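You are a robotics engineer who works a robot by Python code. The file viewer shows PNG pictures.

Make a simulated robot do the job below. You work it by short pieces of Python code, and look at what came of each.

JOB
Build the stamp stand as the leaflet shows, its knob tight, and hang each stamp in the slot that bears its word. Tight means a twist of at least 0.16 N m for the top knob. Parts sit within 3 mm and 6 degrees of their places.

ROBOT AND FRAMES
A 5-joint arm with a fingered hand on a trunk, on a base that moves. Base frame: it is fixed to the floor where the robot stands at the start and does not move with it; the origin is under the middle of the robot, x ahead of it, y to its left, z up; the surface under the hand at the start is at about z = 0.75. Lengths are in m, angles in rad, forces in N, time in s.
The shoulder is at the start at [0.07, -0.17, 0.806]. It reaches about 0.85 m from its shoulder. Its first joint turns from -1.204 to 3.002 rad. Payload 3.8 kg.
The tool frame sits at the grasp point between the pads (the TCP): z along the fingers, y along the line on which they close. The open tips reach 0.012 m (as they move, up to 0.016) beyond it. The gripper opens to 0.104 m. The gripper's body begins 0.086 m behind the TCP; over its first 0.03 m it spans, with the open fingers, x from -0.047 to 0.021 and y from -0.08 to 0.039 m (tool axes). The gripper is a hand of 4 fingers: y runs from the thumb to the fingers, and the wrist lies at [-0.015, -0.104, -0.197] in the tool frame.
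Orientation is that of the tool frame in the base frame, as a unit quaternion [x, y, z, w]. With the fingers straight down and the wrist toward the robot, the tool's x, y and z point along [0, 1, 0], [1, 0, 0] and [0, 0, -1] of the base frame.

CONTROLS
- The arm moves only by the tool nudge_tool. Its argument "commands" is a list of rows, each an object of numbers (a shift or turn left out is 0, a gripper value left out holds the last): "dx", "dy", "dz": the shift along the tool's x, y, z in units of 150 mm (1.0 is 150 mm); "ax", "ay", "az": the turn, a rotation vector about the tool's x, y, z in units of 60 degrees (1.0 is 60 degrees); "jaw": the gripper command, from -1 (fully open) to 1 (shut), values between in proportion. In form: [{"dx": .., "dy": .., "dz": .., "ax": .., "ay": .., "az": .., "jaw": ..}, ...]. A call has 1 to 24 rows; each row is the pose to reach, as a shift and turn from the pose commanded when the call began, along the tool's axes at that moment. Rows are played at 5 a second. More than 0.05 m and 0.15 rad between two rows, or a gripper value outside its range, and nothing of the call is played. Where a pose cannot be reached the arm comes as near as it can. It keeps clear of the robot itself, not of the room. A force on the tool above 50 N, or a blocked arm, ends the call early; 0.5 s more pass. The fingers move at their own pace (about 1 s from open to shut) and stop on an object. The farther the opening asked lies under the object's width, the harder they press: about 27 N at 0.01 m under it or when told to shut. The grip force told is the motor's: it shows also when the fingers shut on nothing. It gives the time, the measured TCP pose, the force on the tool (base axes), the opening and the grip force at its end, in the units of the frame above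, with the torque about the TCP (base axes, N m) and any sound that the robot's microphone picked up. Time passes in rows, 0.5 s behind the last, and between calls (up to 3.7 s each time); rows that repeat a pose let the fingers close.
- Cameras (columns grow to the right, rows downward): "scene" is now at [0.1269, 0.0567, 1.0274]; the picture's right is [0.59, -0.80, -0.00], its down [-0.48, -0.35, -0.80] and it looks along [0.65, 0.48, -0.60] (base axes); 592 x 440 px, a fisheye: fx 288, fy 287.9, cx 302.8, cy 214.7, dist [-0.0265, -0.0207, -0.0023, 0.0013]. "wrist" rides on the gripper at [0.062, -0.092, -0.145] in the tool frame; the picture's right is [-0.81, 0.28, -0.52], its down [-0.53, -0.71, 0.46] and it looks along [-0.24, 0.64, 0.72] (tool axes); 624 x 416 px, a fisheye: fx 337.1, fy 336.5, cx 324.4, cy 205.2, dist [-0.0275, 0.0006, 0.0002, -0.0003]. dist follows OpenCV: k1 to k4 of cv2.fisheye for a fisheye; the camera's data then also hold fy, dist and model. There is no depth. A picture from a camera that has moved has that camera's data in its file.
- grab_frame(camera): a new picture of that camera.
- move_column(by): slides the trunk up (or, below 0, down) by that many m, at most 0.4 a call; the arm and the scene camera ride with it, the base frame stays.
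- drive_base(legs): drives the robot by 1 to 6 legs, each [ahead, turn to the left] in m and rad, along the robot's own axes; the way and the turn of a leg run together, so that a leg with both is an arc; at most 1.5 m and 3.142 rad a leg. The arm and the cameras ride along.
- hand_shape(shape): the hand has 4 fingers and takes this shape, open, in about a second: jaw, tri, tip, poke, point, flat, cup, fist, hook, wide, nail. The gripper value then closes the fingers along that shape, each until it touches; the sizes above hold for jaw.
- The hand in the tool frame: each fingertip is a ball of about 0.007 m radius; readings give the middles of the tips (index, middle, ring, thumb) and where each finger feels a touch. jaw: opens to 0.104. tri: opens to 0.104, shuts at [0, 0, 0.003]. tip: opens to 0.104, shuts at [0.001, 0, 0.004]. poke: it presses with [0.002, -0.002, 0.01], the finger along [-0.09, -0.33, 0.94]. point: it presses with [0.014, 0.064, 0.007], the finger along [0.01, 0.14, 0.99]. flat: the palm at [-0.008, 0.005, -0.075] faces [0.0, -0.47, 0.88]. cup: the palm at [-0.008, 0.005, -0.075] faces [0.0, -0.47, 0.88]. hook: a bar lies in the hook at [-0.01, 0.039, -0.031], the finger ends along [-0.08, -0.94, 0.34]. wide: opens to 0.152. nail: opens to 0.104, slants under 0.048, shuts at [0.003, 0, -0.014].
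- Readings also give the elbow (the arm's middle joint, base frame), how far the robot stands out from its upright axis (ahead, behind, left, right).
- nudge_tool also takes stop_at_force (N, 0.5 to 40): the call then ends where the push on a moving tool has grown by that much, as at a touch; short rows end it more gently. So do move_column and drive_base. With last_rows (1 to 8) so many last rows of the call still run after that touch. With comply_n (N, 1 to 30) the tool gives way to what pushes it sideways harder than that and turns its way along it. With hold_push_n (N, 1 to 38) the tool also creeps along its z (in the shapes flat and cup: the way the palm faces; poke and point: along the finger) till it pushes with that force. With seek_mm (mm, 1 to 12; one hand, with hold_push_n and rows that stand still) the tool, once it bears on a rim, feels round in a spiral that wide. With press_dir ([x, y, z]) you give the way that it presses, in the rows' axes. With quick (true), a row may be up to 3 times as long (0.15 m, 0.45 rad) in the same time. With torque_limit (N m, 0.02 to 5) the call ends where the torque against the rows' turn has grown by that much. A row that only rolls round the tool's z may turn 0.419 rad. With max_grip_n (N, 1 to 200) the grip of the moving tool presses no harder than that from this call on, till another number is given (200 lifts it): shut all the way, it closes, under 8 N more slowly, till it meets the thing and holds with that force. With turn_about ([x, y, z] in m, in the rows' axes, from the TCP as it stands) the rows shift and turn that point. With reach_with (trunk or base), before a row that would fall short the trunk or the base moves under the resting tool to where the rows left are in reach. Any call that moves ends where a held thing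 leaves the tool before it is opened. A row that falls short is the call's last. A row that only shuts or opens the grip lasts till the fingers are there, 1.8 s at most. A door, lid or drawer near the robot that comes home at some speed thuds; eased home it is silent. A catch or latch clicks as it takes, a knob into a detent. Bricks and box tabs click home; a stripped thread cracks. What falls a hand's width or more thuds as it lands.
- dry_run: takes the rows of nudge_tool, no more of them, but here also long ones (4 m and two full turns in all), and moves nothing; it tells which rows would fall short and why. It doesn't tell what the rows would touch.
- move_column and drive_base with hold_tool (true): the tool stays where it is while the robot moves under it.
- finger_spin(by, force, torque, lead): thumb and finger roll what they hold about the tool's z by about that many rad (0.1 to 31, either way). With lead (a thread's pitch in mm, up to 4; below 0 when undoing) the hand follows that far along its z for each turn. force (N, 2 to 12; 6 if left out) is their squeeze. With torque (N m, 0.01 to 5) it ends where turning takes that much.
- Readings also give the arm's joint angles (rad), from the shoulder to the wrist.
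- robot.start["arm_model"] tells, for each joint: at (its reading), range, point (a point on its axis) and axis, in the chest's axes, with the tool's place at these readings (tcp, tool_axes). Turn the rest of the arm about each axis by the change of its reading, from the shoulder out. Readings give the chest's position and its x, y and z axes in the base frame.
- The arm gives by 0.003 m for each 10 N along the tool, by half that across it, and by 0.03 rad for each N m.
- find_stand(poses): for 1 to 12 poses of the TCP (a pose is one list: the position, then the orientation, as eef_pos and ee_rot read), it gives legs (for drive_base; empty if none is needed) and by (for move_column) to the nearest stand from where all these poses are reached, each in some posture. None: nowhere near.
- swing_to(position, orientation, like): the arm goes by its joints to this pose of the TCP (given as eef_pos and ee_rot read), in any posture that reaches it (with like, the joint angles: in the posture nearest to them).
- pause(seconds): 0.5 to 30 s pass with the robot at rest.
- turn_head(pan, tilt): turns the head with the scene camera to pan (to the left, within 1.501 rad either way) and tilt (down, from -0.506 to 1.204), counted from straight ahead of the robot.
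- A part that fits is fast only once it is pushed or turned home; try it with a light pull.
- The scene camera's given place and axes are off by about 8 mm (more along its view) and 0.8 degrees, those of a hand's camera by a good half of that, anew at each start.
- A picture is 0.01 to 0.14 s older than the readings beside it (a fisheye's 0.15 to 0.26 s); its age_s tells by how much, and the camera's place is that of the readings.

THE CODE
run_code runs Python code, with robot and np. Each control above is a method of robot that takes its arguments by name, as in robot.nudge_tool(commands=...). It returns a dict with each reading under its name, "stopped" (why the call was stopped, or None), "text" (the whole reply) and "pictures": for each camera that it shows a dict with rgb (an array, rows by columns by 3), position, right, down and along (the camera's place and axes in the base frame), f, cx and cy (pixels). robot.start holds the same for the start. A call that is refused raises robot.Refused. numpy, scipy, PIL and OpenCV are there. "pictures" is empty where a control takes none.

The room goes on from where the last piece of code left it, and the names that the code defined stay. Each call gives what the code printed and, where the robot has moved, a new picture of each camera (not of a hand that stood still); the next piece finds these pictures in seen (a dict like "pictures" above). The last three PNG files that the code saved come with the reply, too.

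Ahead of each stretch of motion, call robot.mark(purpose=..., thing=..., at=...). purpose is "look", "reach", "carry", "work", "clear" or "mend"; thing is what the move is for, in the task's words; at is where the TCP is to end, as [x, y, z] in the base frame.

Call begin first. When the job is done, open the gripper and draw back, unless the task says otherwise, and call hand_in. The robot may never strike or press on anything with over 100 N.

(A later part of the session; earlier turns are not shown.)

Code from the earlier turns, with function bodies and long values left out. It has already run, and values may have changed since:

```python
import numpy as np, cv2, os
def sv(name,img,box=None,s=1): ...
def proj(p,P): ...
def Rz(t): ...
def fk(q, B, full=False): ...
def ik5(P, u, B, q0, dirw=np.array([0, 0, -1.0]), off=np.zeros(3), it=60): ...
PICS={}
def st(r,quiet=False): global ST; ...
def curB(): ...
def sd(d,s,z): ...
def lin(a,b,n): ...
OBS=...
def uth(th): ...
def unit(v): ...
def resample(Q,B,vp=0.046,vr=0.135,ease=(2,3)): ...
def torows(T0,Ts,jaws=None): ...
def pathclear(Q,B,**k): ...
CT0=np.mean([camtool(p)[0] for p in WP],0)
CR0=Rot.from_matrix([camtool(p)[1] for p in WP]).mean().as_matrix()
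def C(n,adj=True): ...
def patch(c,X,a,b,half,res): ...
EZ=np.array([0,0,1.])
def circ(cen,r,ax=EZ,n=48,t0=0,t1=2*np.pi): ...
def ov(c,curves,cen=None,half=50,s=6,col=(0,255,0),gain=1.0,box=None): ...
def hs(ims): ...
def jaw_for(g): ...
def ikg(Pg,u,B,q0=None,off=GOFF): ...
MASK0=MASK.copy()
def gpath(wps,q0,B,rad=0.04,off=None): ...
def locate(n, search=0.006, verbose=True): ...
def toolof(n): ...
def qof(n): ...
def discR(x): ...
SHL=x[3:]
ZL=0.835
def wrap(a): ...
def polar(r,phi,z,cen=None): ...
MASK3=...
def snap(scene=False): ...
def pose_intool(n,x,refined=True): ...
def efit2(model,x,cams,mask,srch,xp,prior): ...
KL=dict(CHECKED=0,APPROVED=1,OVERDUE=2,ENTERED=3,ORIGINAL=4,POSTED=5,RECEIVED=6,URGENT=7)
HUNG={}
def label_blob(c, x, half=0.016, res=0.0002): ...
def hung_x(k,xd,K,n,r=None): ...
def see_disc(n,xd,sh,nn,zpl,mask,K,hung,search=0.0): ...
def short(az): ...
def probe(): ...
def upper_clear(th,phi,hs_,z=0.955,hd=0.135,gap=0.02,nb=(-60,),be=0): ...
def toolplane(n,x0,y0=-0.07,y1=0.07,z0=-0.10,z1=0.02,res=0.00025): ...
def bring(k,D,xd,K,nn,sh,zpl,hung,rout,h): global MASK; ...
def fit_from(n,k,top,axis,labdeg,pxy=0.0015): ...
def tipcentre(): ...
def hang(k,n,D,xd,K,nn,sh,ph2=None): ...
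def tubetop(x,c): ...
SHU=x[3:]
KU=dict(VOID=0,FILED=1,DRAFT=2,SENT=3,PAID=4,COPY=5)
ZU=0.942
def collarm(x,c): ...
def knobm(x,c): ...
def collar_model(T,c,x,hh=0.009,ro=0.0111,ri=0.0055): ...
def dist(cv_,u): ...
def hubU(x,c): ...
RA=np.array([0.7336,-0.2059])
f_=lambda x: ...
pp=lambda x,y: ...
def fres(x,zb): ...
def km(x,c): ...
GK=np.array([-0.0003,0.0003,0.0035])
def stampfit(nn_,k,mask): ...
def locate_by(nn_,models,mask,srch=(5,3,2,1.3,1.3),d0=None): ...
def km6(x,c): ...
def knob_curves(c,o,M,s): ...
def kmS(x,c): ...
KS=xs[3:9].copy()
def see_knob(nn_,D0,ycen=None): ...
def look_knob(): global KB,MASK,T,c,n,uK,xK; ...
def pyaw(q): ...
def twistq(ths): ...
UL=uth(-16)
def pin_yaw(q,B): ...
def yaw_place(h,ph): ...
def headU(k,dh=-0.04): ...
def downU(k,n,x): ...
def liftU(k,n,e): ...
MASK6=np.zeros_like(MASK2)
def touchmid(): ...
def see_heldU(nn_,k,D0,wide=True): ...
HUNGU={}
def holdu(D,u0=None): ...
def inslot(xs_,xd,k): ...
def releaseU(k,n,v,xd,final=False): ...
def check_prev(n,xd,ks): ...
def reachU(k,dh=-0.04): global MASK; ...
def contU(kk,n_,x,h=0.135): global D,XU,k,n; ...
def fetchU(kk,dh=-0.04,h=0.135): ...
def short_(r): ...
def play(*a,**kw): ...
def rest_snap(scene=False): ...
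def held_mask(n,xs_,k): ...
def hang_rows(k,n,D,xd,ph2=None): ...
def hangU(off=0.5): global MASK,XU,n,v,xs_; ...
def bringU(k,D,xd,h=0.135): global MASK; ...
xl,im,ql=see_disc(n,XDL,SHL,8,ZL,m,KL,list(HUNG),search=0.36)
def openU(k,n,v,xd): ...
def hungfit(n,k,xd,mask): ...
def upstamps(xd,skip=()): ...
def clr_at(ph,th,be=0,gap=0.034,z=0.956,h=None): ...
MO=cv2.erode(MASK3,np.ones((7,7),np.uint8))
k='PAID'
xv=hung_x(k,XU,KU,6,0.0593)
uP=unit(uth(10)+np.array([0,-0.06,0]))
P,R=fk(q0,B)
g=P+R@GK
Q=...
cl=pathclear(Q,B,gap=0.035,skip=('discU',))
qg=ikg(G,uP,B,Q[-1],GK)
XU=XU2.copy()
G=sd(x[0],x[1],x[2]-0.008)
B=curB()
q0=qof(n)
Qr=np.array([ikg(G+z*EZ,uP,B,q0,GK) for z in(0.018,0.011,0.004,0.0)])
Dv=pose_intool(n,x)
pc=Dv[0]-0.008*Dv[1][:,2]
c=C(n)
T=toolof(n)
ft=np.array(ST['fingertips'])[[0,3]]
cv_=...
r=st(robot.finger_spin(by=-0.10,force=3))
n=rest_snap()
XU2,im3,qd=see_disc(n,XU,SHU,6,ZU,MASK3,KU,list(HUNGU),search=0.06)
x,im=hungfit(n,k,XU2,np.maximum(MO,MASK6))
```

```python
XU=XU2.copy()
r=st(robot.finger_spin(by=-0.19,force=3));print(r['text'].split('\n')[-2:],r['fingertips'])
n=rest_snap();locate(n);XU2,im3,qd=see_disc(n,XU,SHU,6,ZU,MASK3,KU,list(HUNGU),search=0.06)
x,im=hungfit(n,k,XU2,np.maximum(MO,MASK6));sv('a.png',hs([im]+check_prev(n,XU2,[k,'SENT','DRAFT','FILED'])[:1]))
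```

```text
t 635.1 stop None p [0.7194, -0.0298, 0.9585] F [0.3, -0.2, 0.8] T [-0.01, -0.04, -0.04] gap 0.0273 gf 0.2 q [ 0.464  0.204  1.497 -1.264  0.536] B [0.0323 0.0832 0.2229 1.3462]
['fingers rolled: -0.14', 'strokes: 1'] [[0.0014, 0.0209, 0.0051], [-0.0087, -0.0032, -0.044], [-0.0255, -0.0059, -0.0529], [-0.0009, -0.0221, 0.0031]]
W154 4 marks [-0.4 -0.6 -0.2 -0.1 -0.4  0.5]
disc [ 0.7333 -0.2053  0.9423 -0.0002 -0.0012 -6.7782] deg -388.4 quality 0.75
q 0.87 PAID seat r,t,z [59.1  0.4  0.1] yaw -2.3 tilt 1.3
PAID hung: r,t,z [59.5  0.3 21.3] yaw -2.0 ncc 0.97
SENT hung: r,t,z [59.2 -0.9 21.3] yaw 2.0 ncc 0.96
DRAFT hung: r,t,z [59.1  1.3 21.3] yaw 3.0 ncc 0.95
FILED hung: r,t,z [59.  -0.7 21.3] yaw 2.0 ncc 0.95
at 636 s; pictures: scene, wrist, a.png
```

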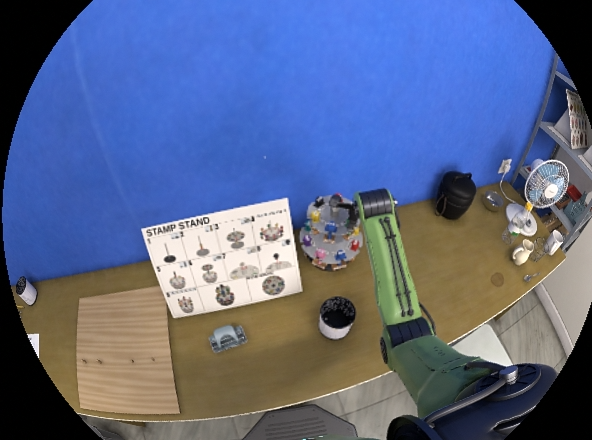

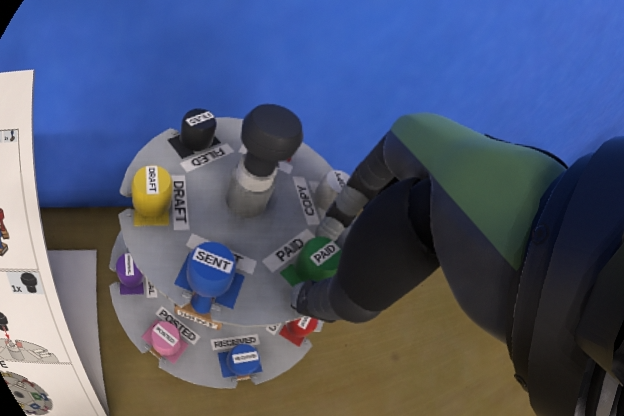

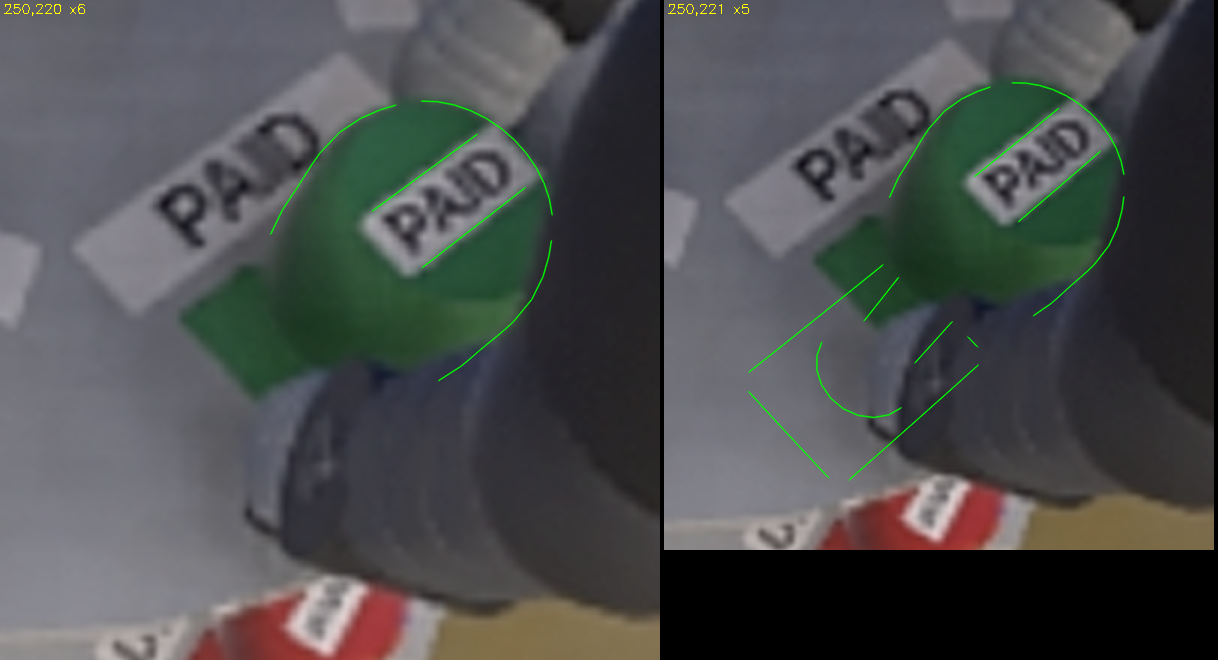

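```python
XU=XU2.copy();B=curB();q0=qof(n);P,R=fk(q0,B);g=P+R@GK
pts=np.vstack([circ(sd(*RA,0.96),0.075),circ(sd(*RA,0.85),0.105),circ(sd(*RA,0.76),0.08),sd(*RA,1.01)[None]]);res=[]
for d_ in(0.56,0.60,0.63):
  for s_ in(-0.27,-0.31,-0.35):
    for th in(5,12):
        q,e=ik5(sd(d_,s_,1.04),uth(th),B,q0,off=GK)
        if e>1e-4:continue
        P_,R_=fk(q,B);cc=dict(C(n));cc['position']=P_+R_@CT0;M_=R_@CR0;cc['right'],cc['down'],cc['along']=M_[:,0],M_[:,1],M_[:,2]
        uv=proj(cc,pts);ok=(uv[:,0]>5)&(uv[:,0]<618)&(uv[:,1]>5)&(uv[:,1]<410);ii=np.clip(uv,0,[623,415]).astype(int);ok&=MASK0[ii[:,1],ii[:,0]]==0
        res.append((round(ok.mean(),2),d_,s_,th,q.round(2)))
for r_ in sorted(res,key=lambda a:-a[0])[:8]:print(r_)
```

```text
(np.float64(1.0), 0.56, -0.27, 5, array([ 0.36,  0.37,  2.02, -1.84,  0.74]))
(np.float64(1.0), 0.56, -0.27, 12, array([ 0.32,  0.39,  2.05, -1.82,  0.95]))
(np.float64(1.0), 0.6, -0.27, 5, array([ 0.45,  0.33,  1.87, -1.75,  0.65]))
(np.float64(1.0), 0.6, -0.27, 12, array([ 0.41,  0.35,  1.9 , -1.74,  0.86]))
(np.float64(1.0), 0.6, -0.31, 5, array([ 0.47,  0.4 ,  1.8 , -1.75,  0.76]))
(np.float64(1.0), 0.6, -0.31, 12, array([ 0.43,  0.42,  1.84, -1.73,  0.97]))
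(np.float64(1.0), 0.63, -0.27, 5, array([ 0.52,  0.3 ,  1.75, -1.69,  0.59]))
(np.float64(1.0), 0.63, -0.27, 12, array([ 0.49,  0.32,  1.79, -1.67,  0.8 ]))
at 636 s; pictures: none, as the robot has not moved
```

```python
FP=sd(0.58,-0.275,1.045);robot.mark(purpose='clear',thing='stamp stand',at=[float(v) for v in FP])
OBS['upper']=upstamps(XU,('PAID',))
Q=gpath([(g+0.055*EZ,uP),(FP,uth(8))],q0,B,rad=0.025,off=GK);cl=pathclear(Q,B,gap=0.038,skip=('discU',));print(cl);assert min(cl.values())>0.008
Qr=resample(Q,B,vp=0.04,ease=(4,3));print([round(float(fk(q,B)[0][2]),3) for q in Qr])
jw=[jaw_for(0.038)]*2+[jaw_for(0.038) if fk(q,B)[0][2]<1.015 else -1.0 for q in Qr]
rows=[dict(jaw=jw[0])]*2+torows(fk(q0,B),[fk(q,B) for q in Qr],jw[2:])
r=st(robot.nudge_tool(commands=rows));assert not r['stopped']
st(robot.pause(seconds=1.5));n=snap(True);MASK=MASK0;locate(n);c=C(n)
sv('a.png',PICS[n]['rgb'],box=(110,30,370,300),s=4.5);sv('b.png',ov(PICS['S'+n[1:]],[],cen=sd(*RA,0.88),half=55,s=9))
```

```text
{'rod': 0.039, 'knob': 0.028, 'upper': 0.012}
[0.968, 0.986, 1.011, 1.027, 1.038, 1.045, 1.049]
t 638.1 stop None p [0.6315, -0.0978, 1.0492] F [-0.7, 0.6, 0.1] T [0.02, 0.0, -0.02] gap 0.0972 gf 0.1 q [ 0.396  0.374  1.967 -1.81   0.806] B [0.0322 0.0829 0.2231 1.3462]
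t 639.8 stop None p [0.6317, -0.0979, 1.049] F [0.1, 0.4, 0.5] T [-0.01, 0.01, 0.0] gap 0.0972 gf 0.1 q [ 0.396  0.374  1.967 -1.81   0.806] B [0.0323 0.0832 0.223  1.3462]
W155 3 marks [-0.8 -0.7 -0.4  0.2 -0.7  0.8]
at 643 s; pictures: scene, wrist, a.png, b.png
```

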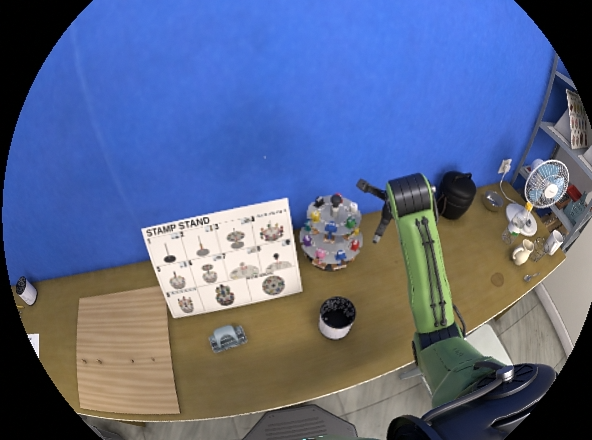

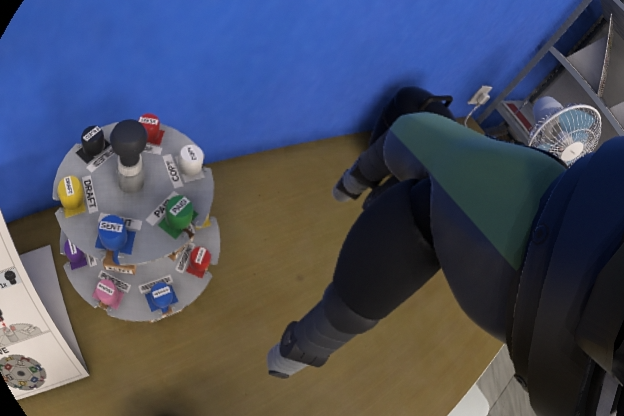

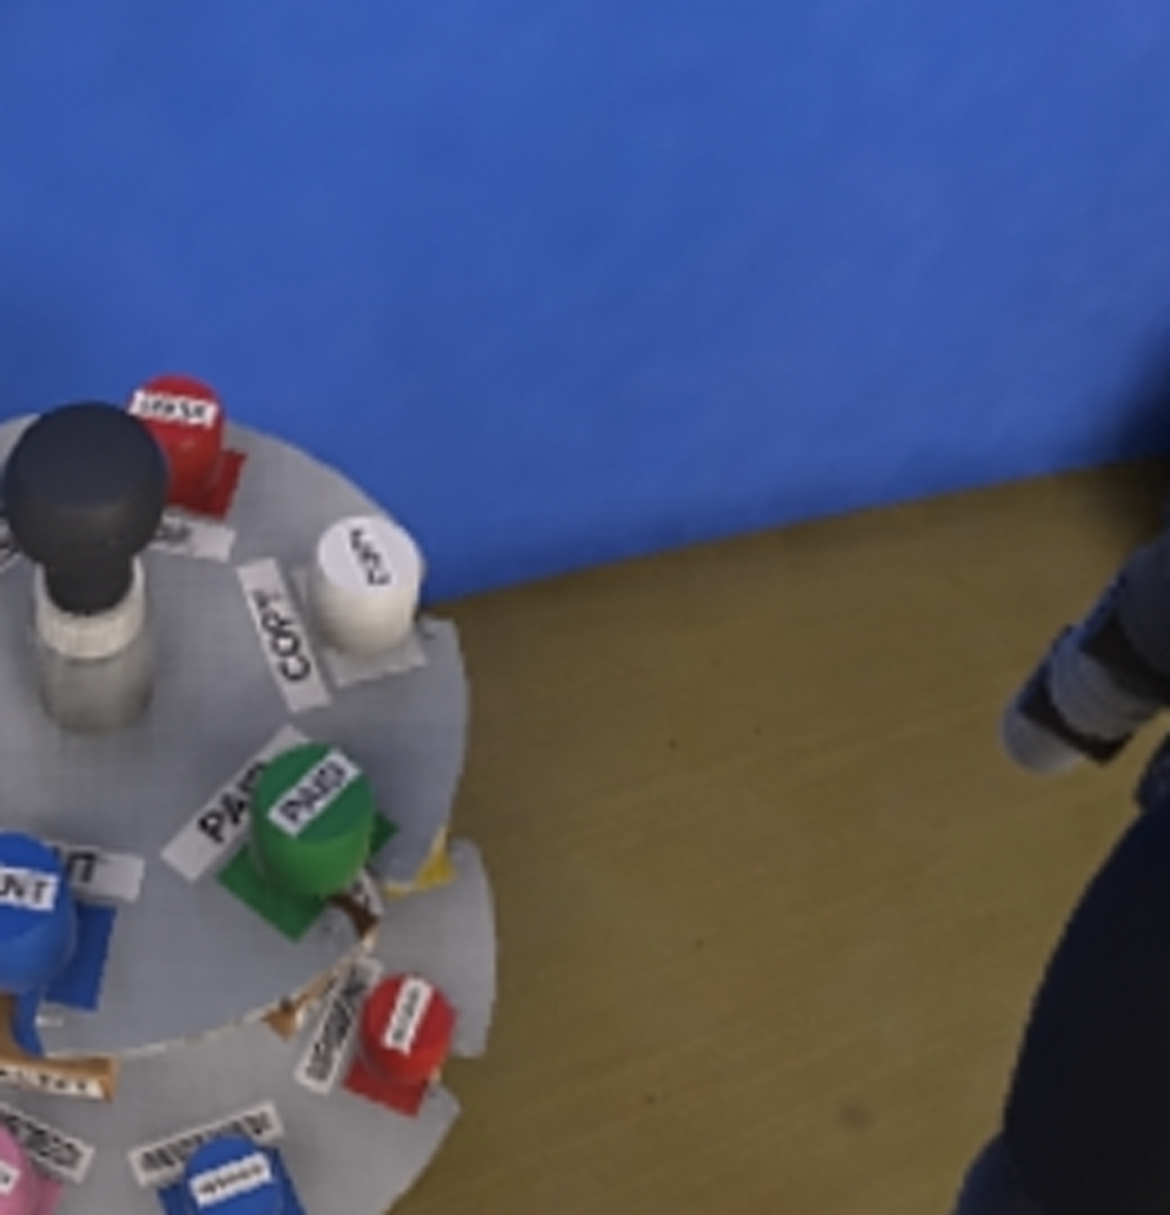

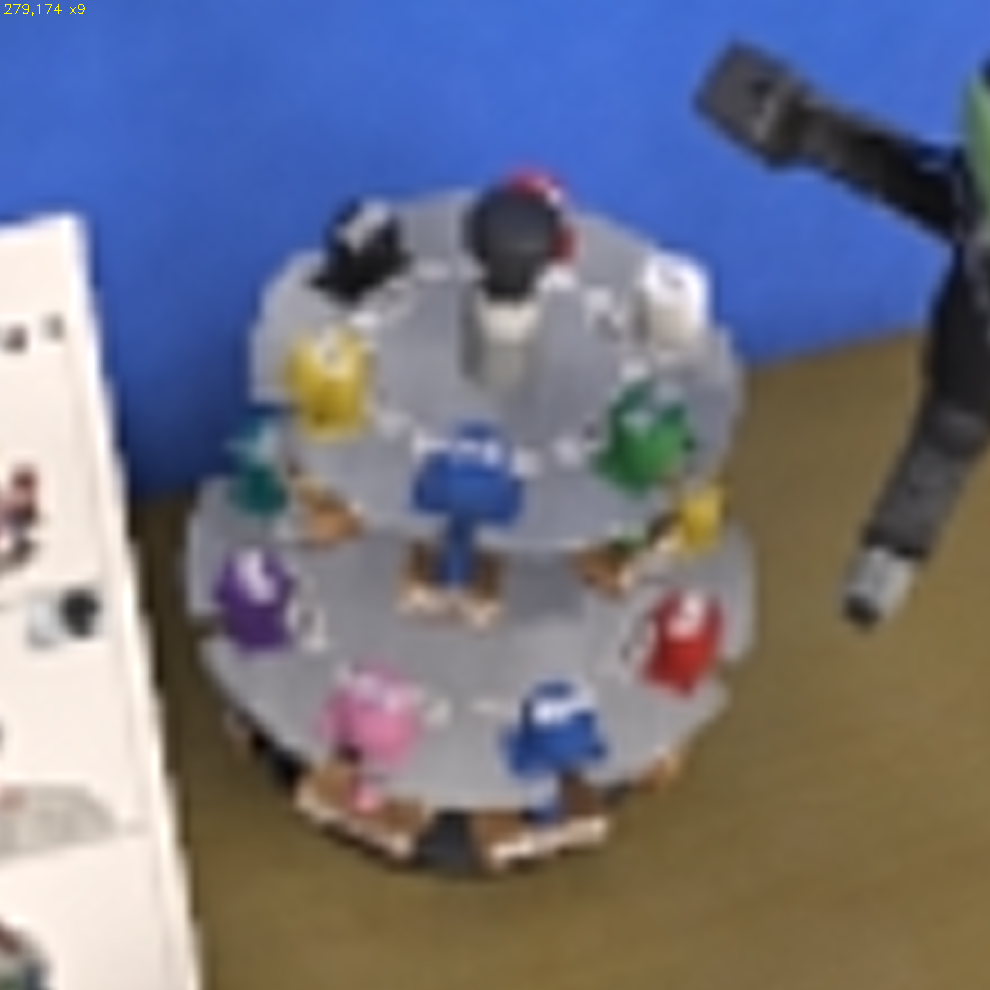

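```python
XUf,im3,qd=see_disc(n,XU,SHU,6,ZU,MASK0,KU,list(HUNGU),search=0.04)
ims=[]
for kk in('VOID','FILED','DRAFT','SENT','PAID','COPY'):
    x,im=hungfit(n,kk,XUf,MASK0);ims.append(cv2.resize(im,None,fx=0.42,fy=0.42,interpolation=cv2.INTER_AREA))
check_prev(n,XUf,['VOID','FILED','DRAFT','SENT','PAID'])
x0=np.r_[RA,1.008,0,0];xk3=efit2(km6,x0,[C(k_) for k_ in('W155','W154','W151','W150','W143')],MO,(2.5,1.5,1.3),x0,[0.002,0.002,0.003,0.05,0.05]);print('knob',xk3,'bottom',xk3[2]-KS[5])
m=MASK0.copy();cv2.fillPoly(m,[proj(c,circ(sd(*RA,0.942),0.082)).astype(np.int32)],1)
xl0=xl.copy();xl0[5]-=0.06;xl2,im,ql=see_disc(n,xl0,SHL,8,ZL,m,KL,list(HUNG),search=0.16)
for kk in('POSTED','RECEIVED','URGENT'):
    x0=hung_x(kk,xl2,KL,8);x,sc=label_blob(c,x0);M=discR(xl2[3:])@Rz(2*np.pi*KL[kk]/8);print(kk,(M.T@(sd(*x[:3])-sd(*xl2[:3]))*1e3).round(1),np.degrees(wrap(x[5]-x0[5])).round(1),round(float(sc),2))
sv('a.png',hs(ims));sv('b.png',PICS[n]['rgb'],box=(35,100,245,335),s=5)
c4=C('W149') if 'W149' in PICS else c
sv('c.png',hs([ov(C(k_),km6(xk3,C(k_))+[circ(sd(*RA,0.9735),0.0111)],cen=sd(*RA,0.98),half=60,s=5,gain=1.5) for k_ in('W150','W143')]))
```

```text
disc [ 0.7334 -0.2054  0.9424  0.0026 -0.005  -6.7793] deg -388.4 quality 0.67
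q 0.64 VOID seat r,t,z [59.7 -0.2 -0. ] yaw 4.5 tilt 1.7
q 0.8 FILED seat r,t,z [59.2 -0.6  0.1] yaw 2.5 tilt 0.9
q 0.62 DRAFT seat r,t,z [59.6  1.3 -0. ] yaw 3.0 tilt 1.4
q 0.7 SENT seat r,t,z [59.2 -0.7  0.2] yaw 2.5 tilt 0.4
q 0.79 PAID seat r,t,z [59.2  0.7  0.1] yaw -3.7 tilt 1.5
q 0.61 COPY seat r,t,z [60.2 -1.   0.1] yaw -8.5 tilt 1.0
VOID hung: r,t,z [59.6 -0.6 21.3] yaw 3.0 ncc 0.92
FILED hung: r,t,z [59.1 -0.6 21.3] yaw 2.0 ncc 0.94
DRAFT hung: r,t,z [59.2  1.3 21.3] yaw 3.0 ncc 0.94
SENT hung: r,t,z [59.3 -0.7 21.3] yaw 1.0 ncc 0.93
PAID hung: r,t,z [59.6  0.4 21.3] yaw -2.0 ncc 0.92
knob [ 0.7329 -0.2056  1.0088  0.0134  0.0031] bottom 0.9755596089406836
disc [ 0.7338 -0.2056  0.8351  0.0095 -0.0036 -7.8367] deg -449.0 quality 0.72
POSTED [81.8  1.  21.3] 0.0 0.96
RECEIVED [81.7  0.5 21.3] 1.0 0.96
URGENT [81.8  0.5 21.3] 2.0 0.94
at 643 s; pictures: a.png, b.png, c.png
```

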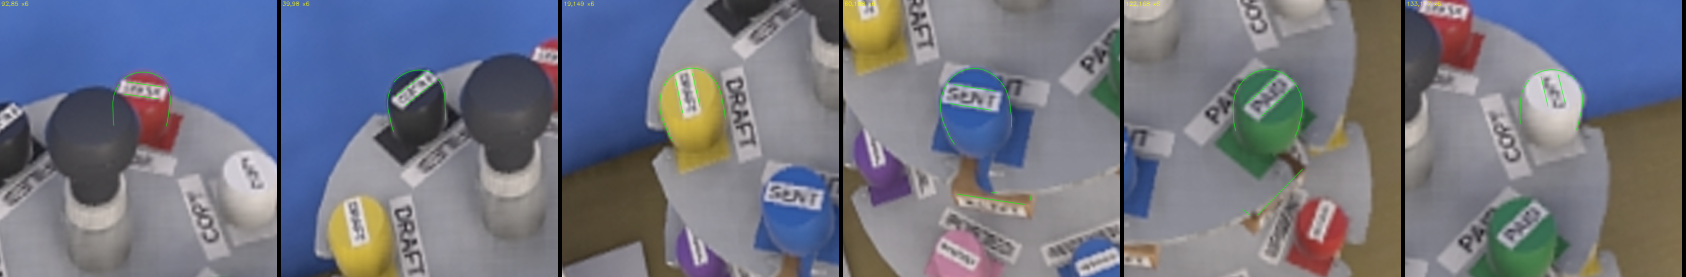

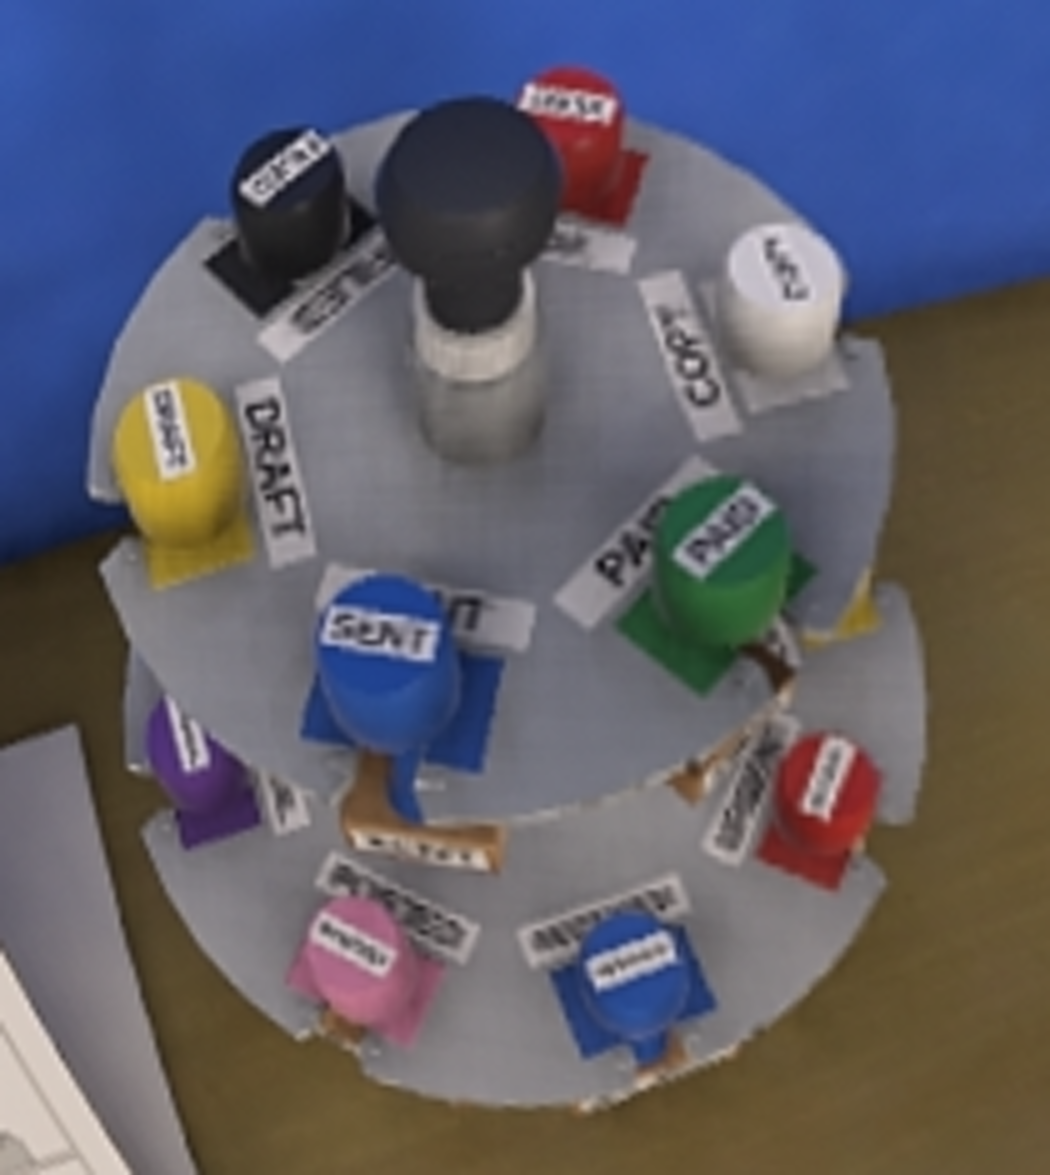

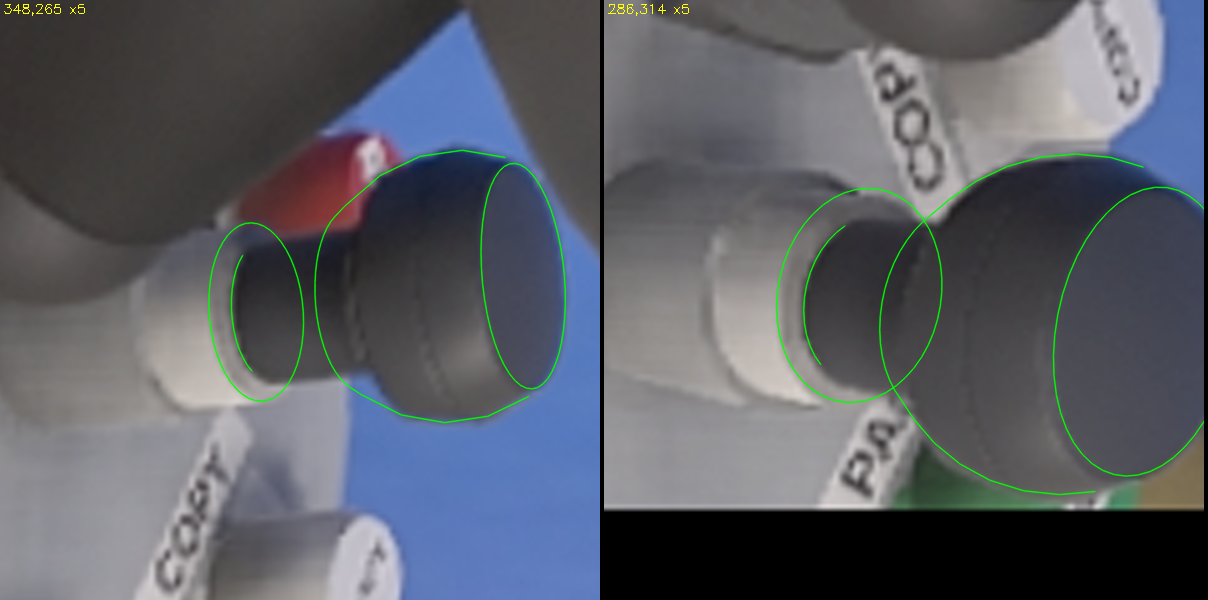

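```python
def text_dir(c,o,M,hu,hv,res=0.0001):
    half=0.014;I=patch(c,o,M[:,0],M[:,1],half,res).astype(float).mean(2);g=np.arange(-half,half+1e-9,res)[:I.shape[0]];U,V=np.meshgrid(g,g);cu=cv=0
    for it in range(4):
        m=(np.abs(U-cu)<hu)&(np.abs(V-cv)<hv);w=np.clip(np.percentile(I[m],75)*0.93-I,0,None)*m;cu,cv=(w*U).sum()/w.sum(),(w*V).sum()/w.sum()
    S=np.cov(np.c_[U[m],V[m]].T,aweights=w[m]+1e-9);a=0.5*np.arctan2(-2*S[0,1],S[1,1]-S[0,0]);return np.degrees(a),cu,cv,I
out=[]
for nn_,yaw in(('W134',-3.1994),('W143',-5.6914),('W150',-6.828),('W149',-6.8241),('W155',-6.7793),('W141',-5.6939)):
    c_=C(nn_);xd=np.r_[RA,0.9421,0,0,yaw];x0=hung_x('COPY',xd,KU,6,0.0593);M=discR(x0[3:6]);uv=proj(c_,sd(*x0[:3]))[0]
    a,cu,cv,I=text_dir(c_,sd(*x0[:3]),M,0.0042,0.0085);print(nn_,uv.round(),round(a,1),round(cu*1e3,1),round(cv*1e3,1))
    I=np.clip((I-I.min())/(I.max()-I.min())*255,0,255).astype(np.uint8);I=np.dstack([I]*3);I[:,140]=(0,255,0);out.append(I)
for nn_,yaw in(('W155',-6.7793),('W154',-6.7782),('W150',-6.828)):
    c_=C(nn_);xd=np.r_[RA,0.9421,0,0,yaw];x0=hung_x('COPY',xd,KU,6,0.0423);x0[2]=0.9421;M=discR(x0[3:6])
    a,cu,cv,I=text_dir(c_,sd(*x0[:3]),M,0.0042,0.0125);print('disc word',nn_,round(a,1))
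sv('a.png',hs(out))
```

```text
W134 [312. 150.] 3.4 1.9 0.9
W143 [388. 320.] 6.1 -0.4 10.0
W150 [421. 381.] 1.4 0.5 -0.8
W149 [415. 386.] 2.9 -1.1 -1.9
W155 [191. 152.] 3.1 -0.3 -1.9
W141 [423. 296.] 31.2 -0.7 -7.2
disc word W155 3.0
disc word W154 1.2
disc word W150 0.7
at 643 s; pictures: a.png
```

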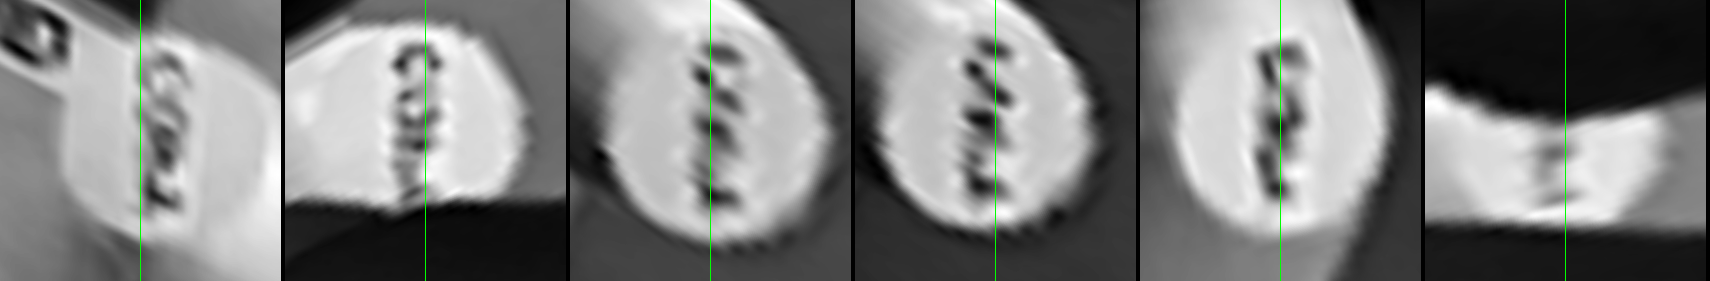

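Request:
hand_in()

```text
Handed in.
```

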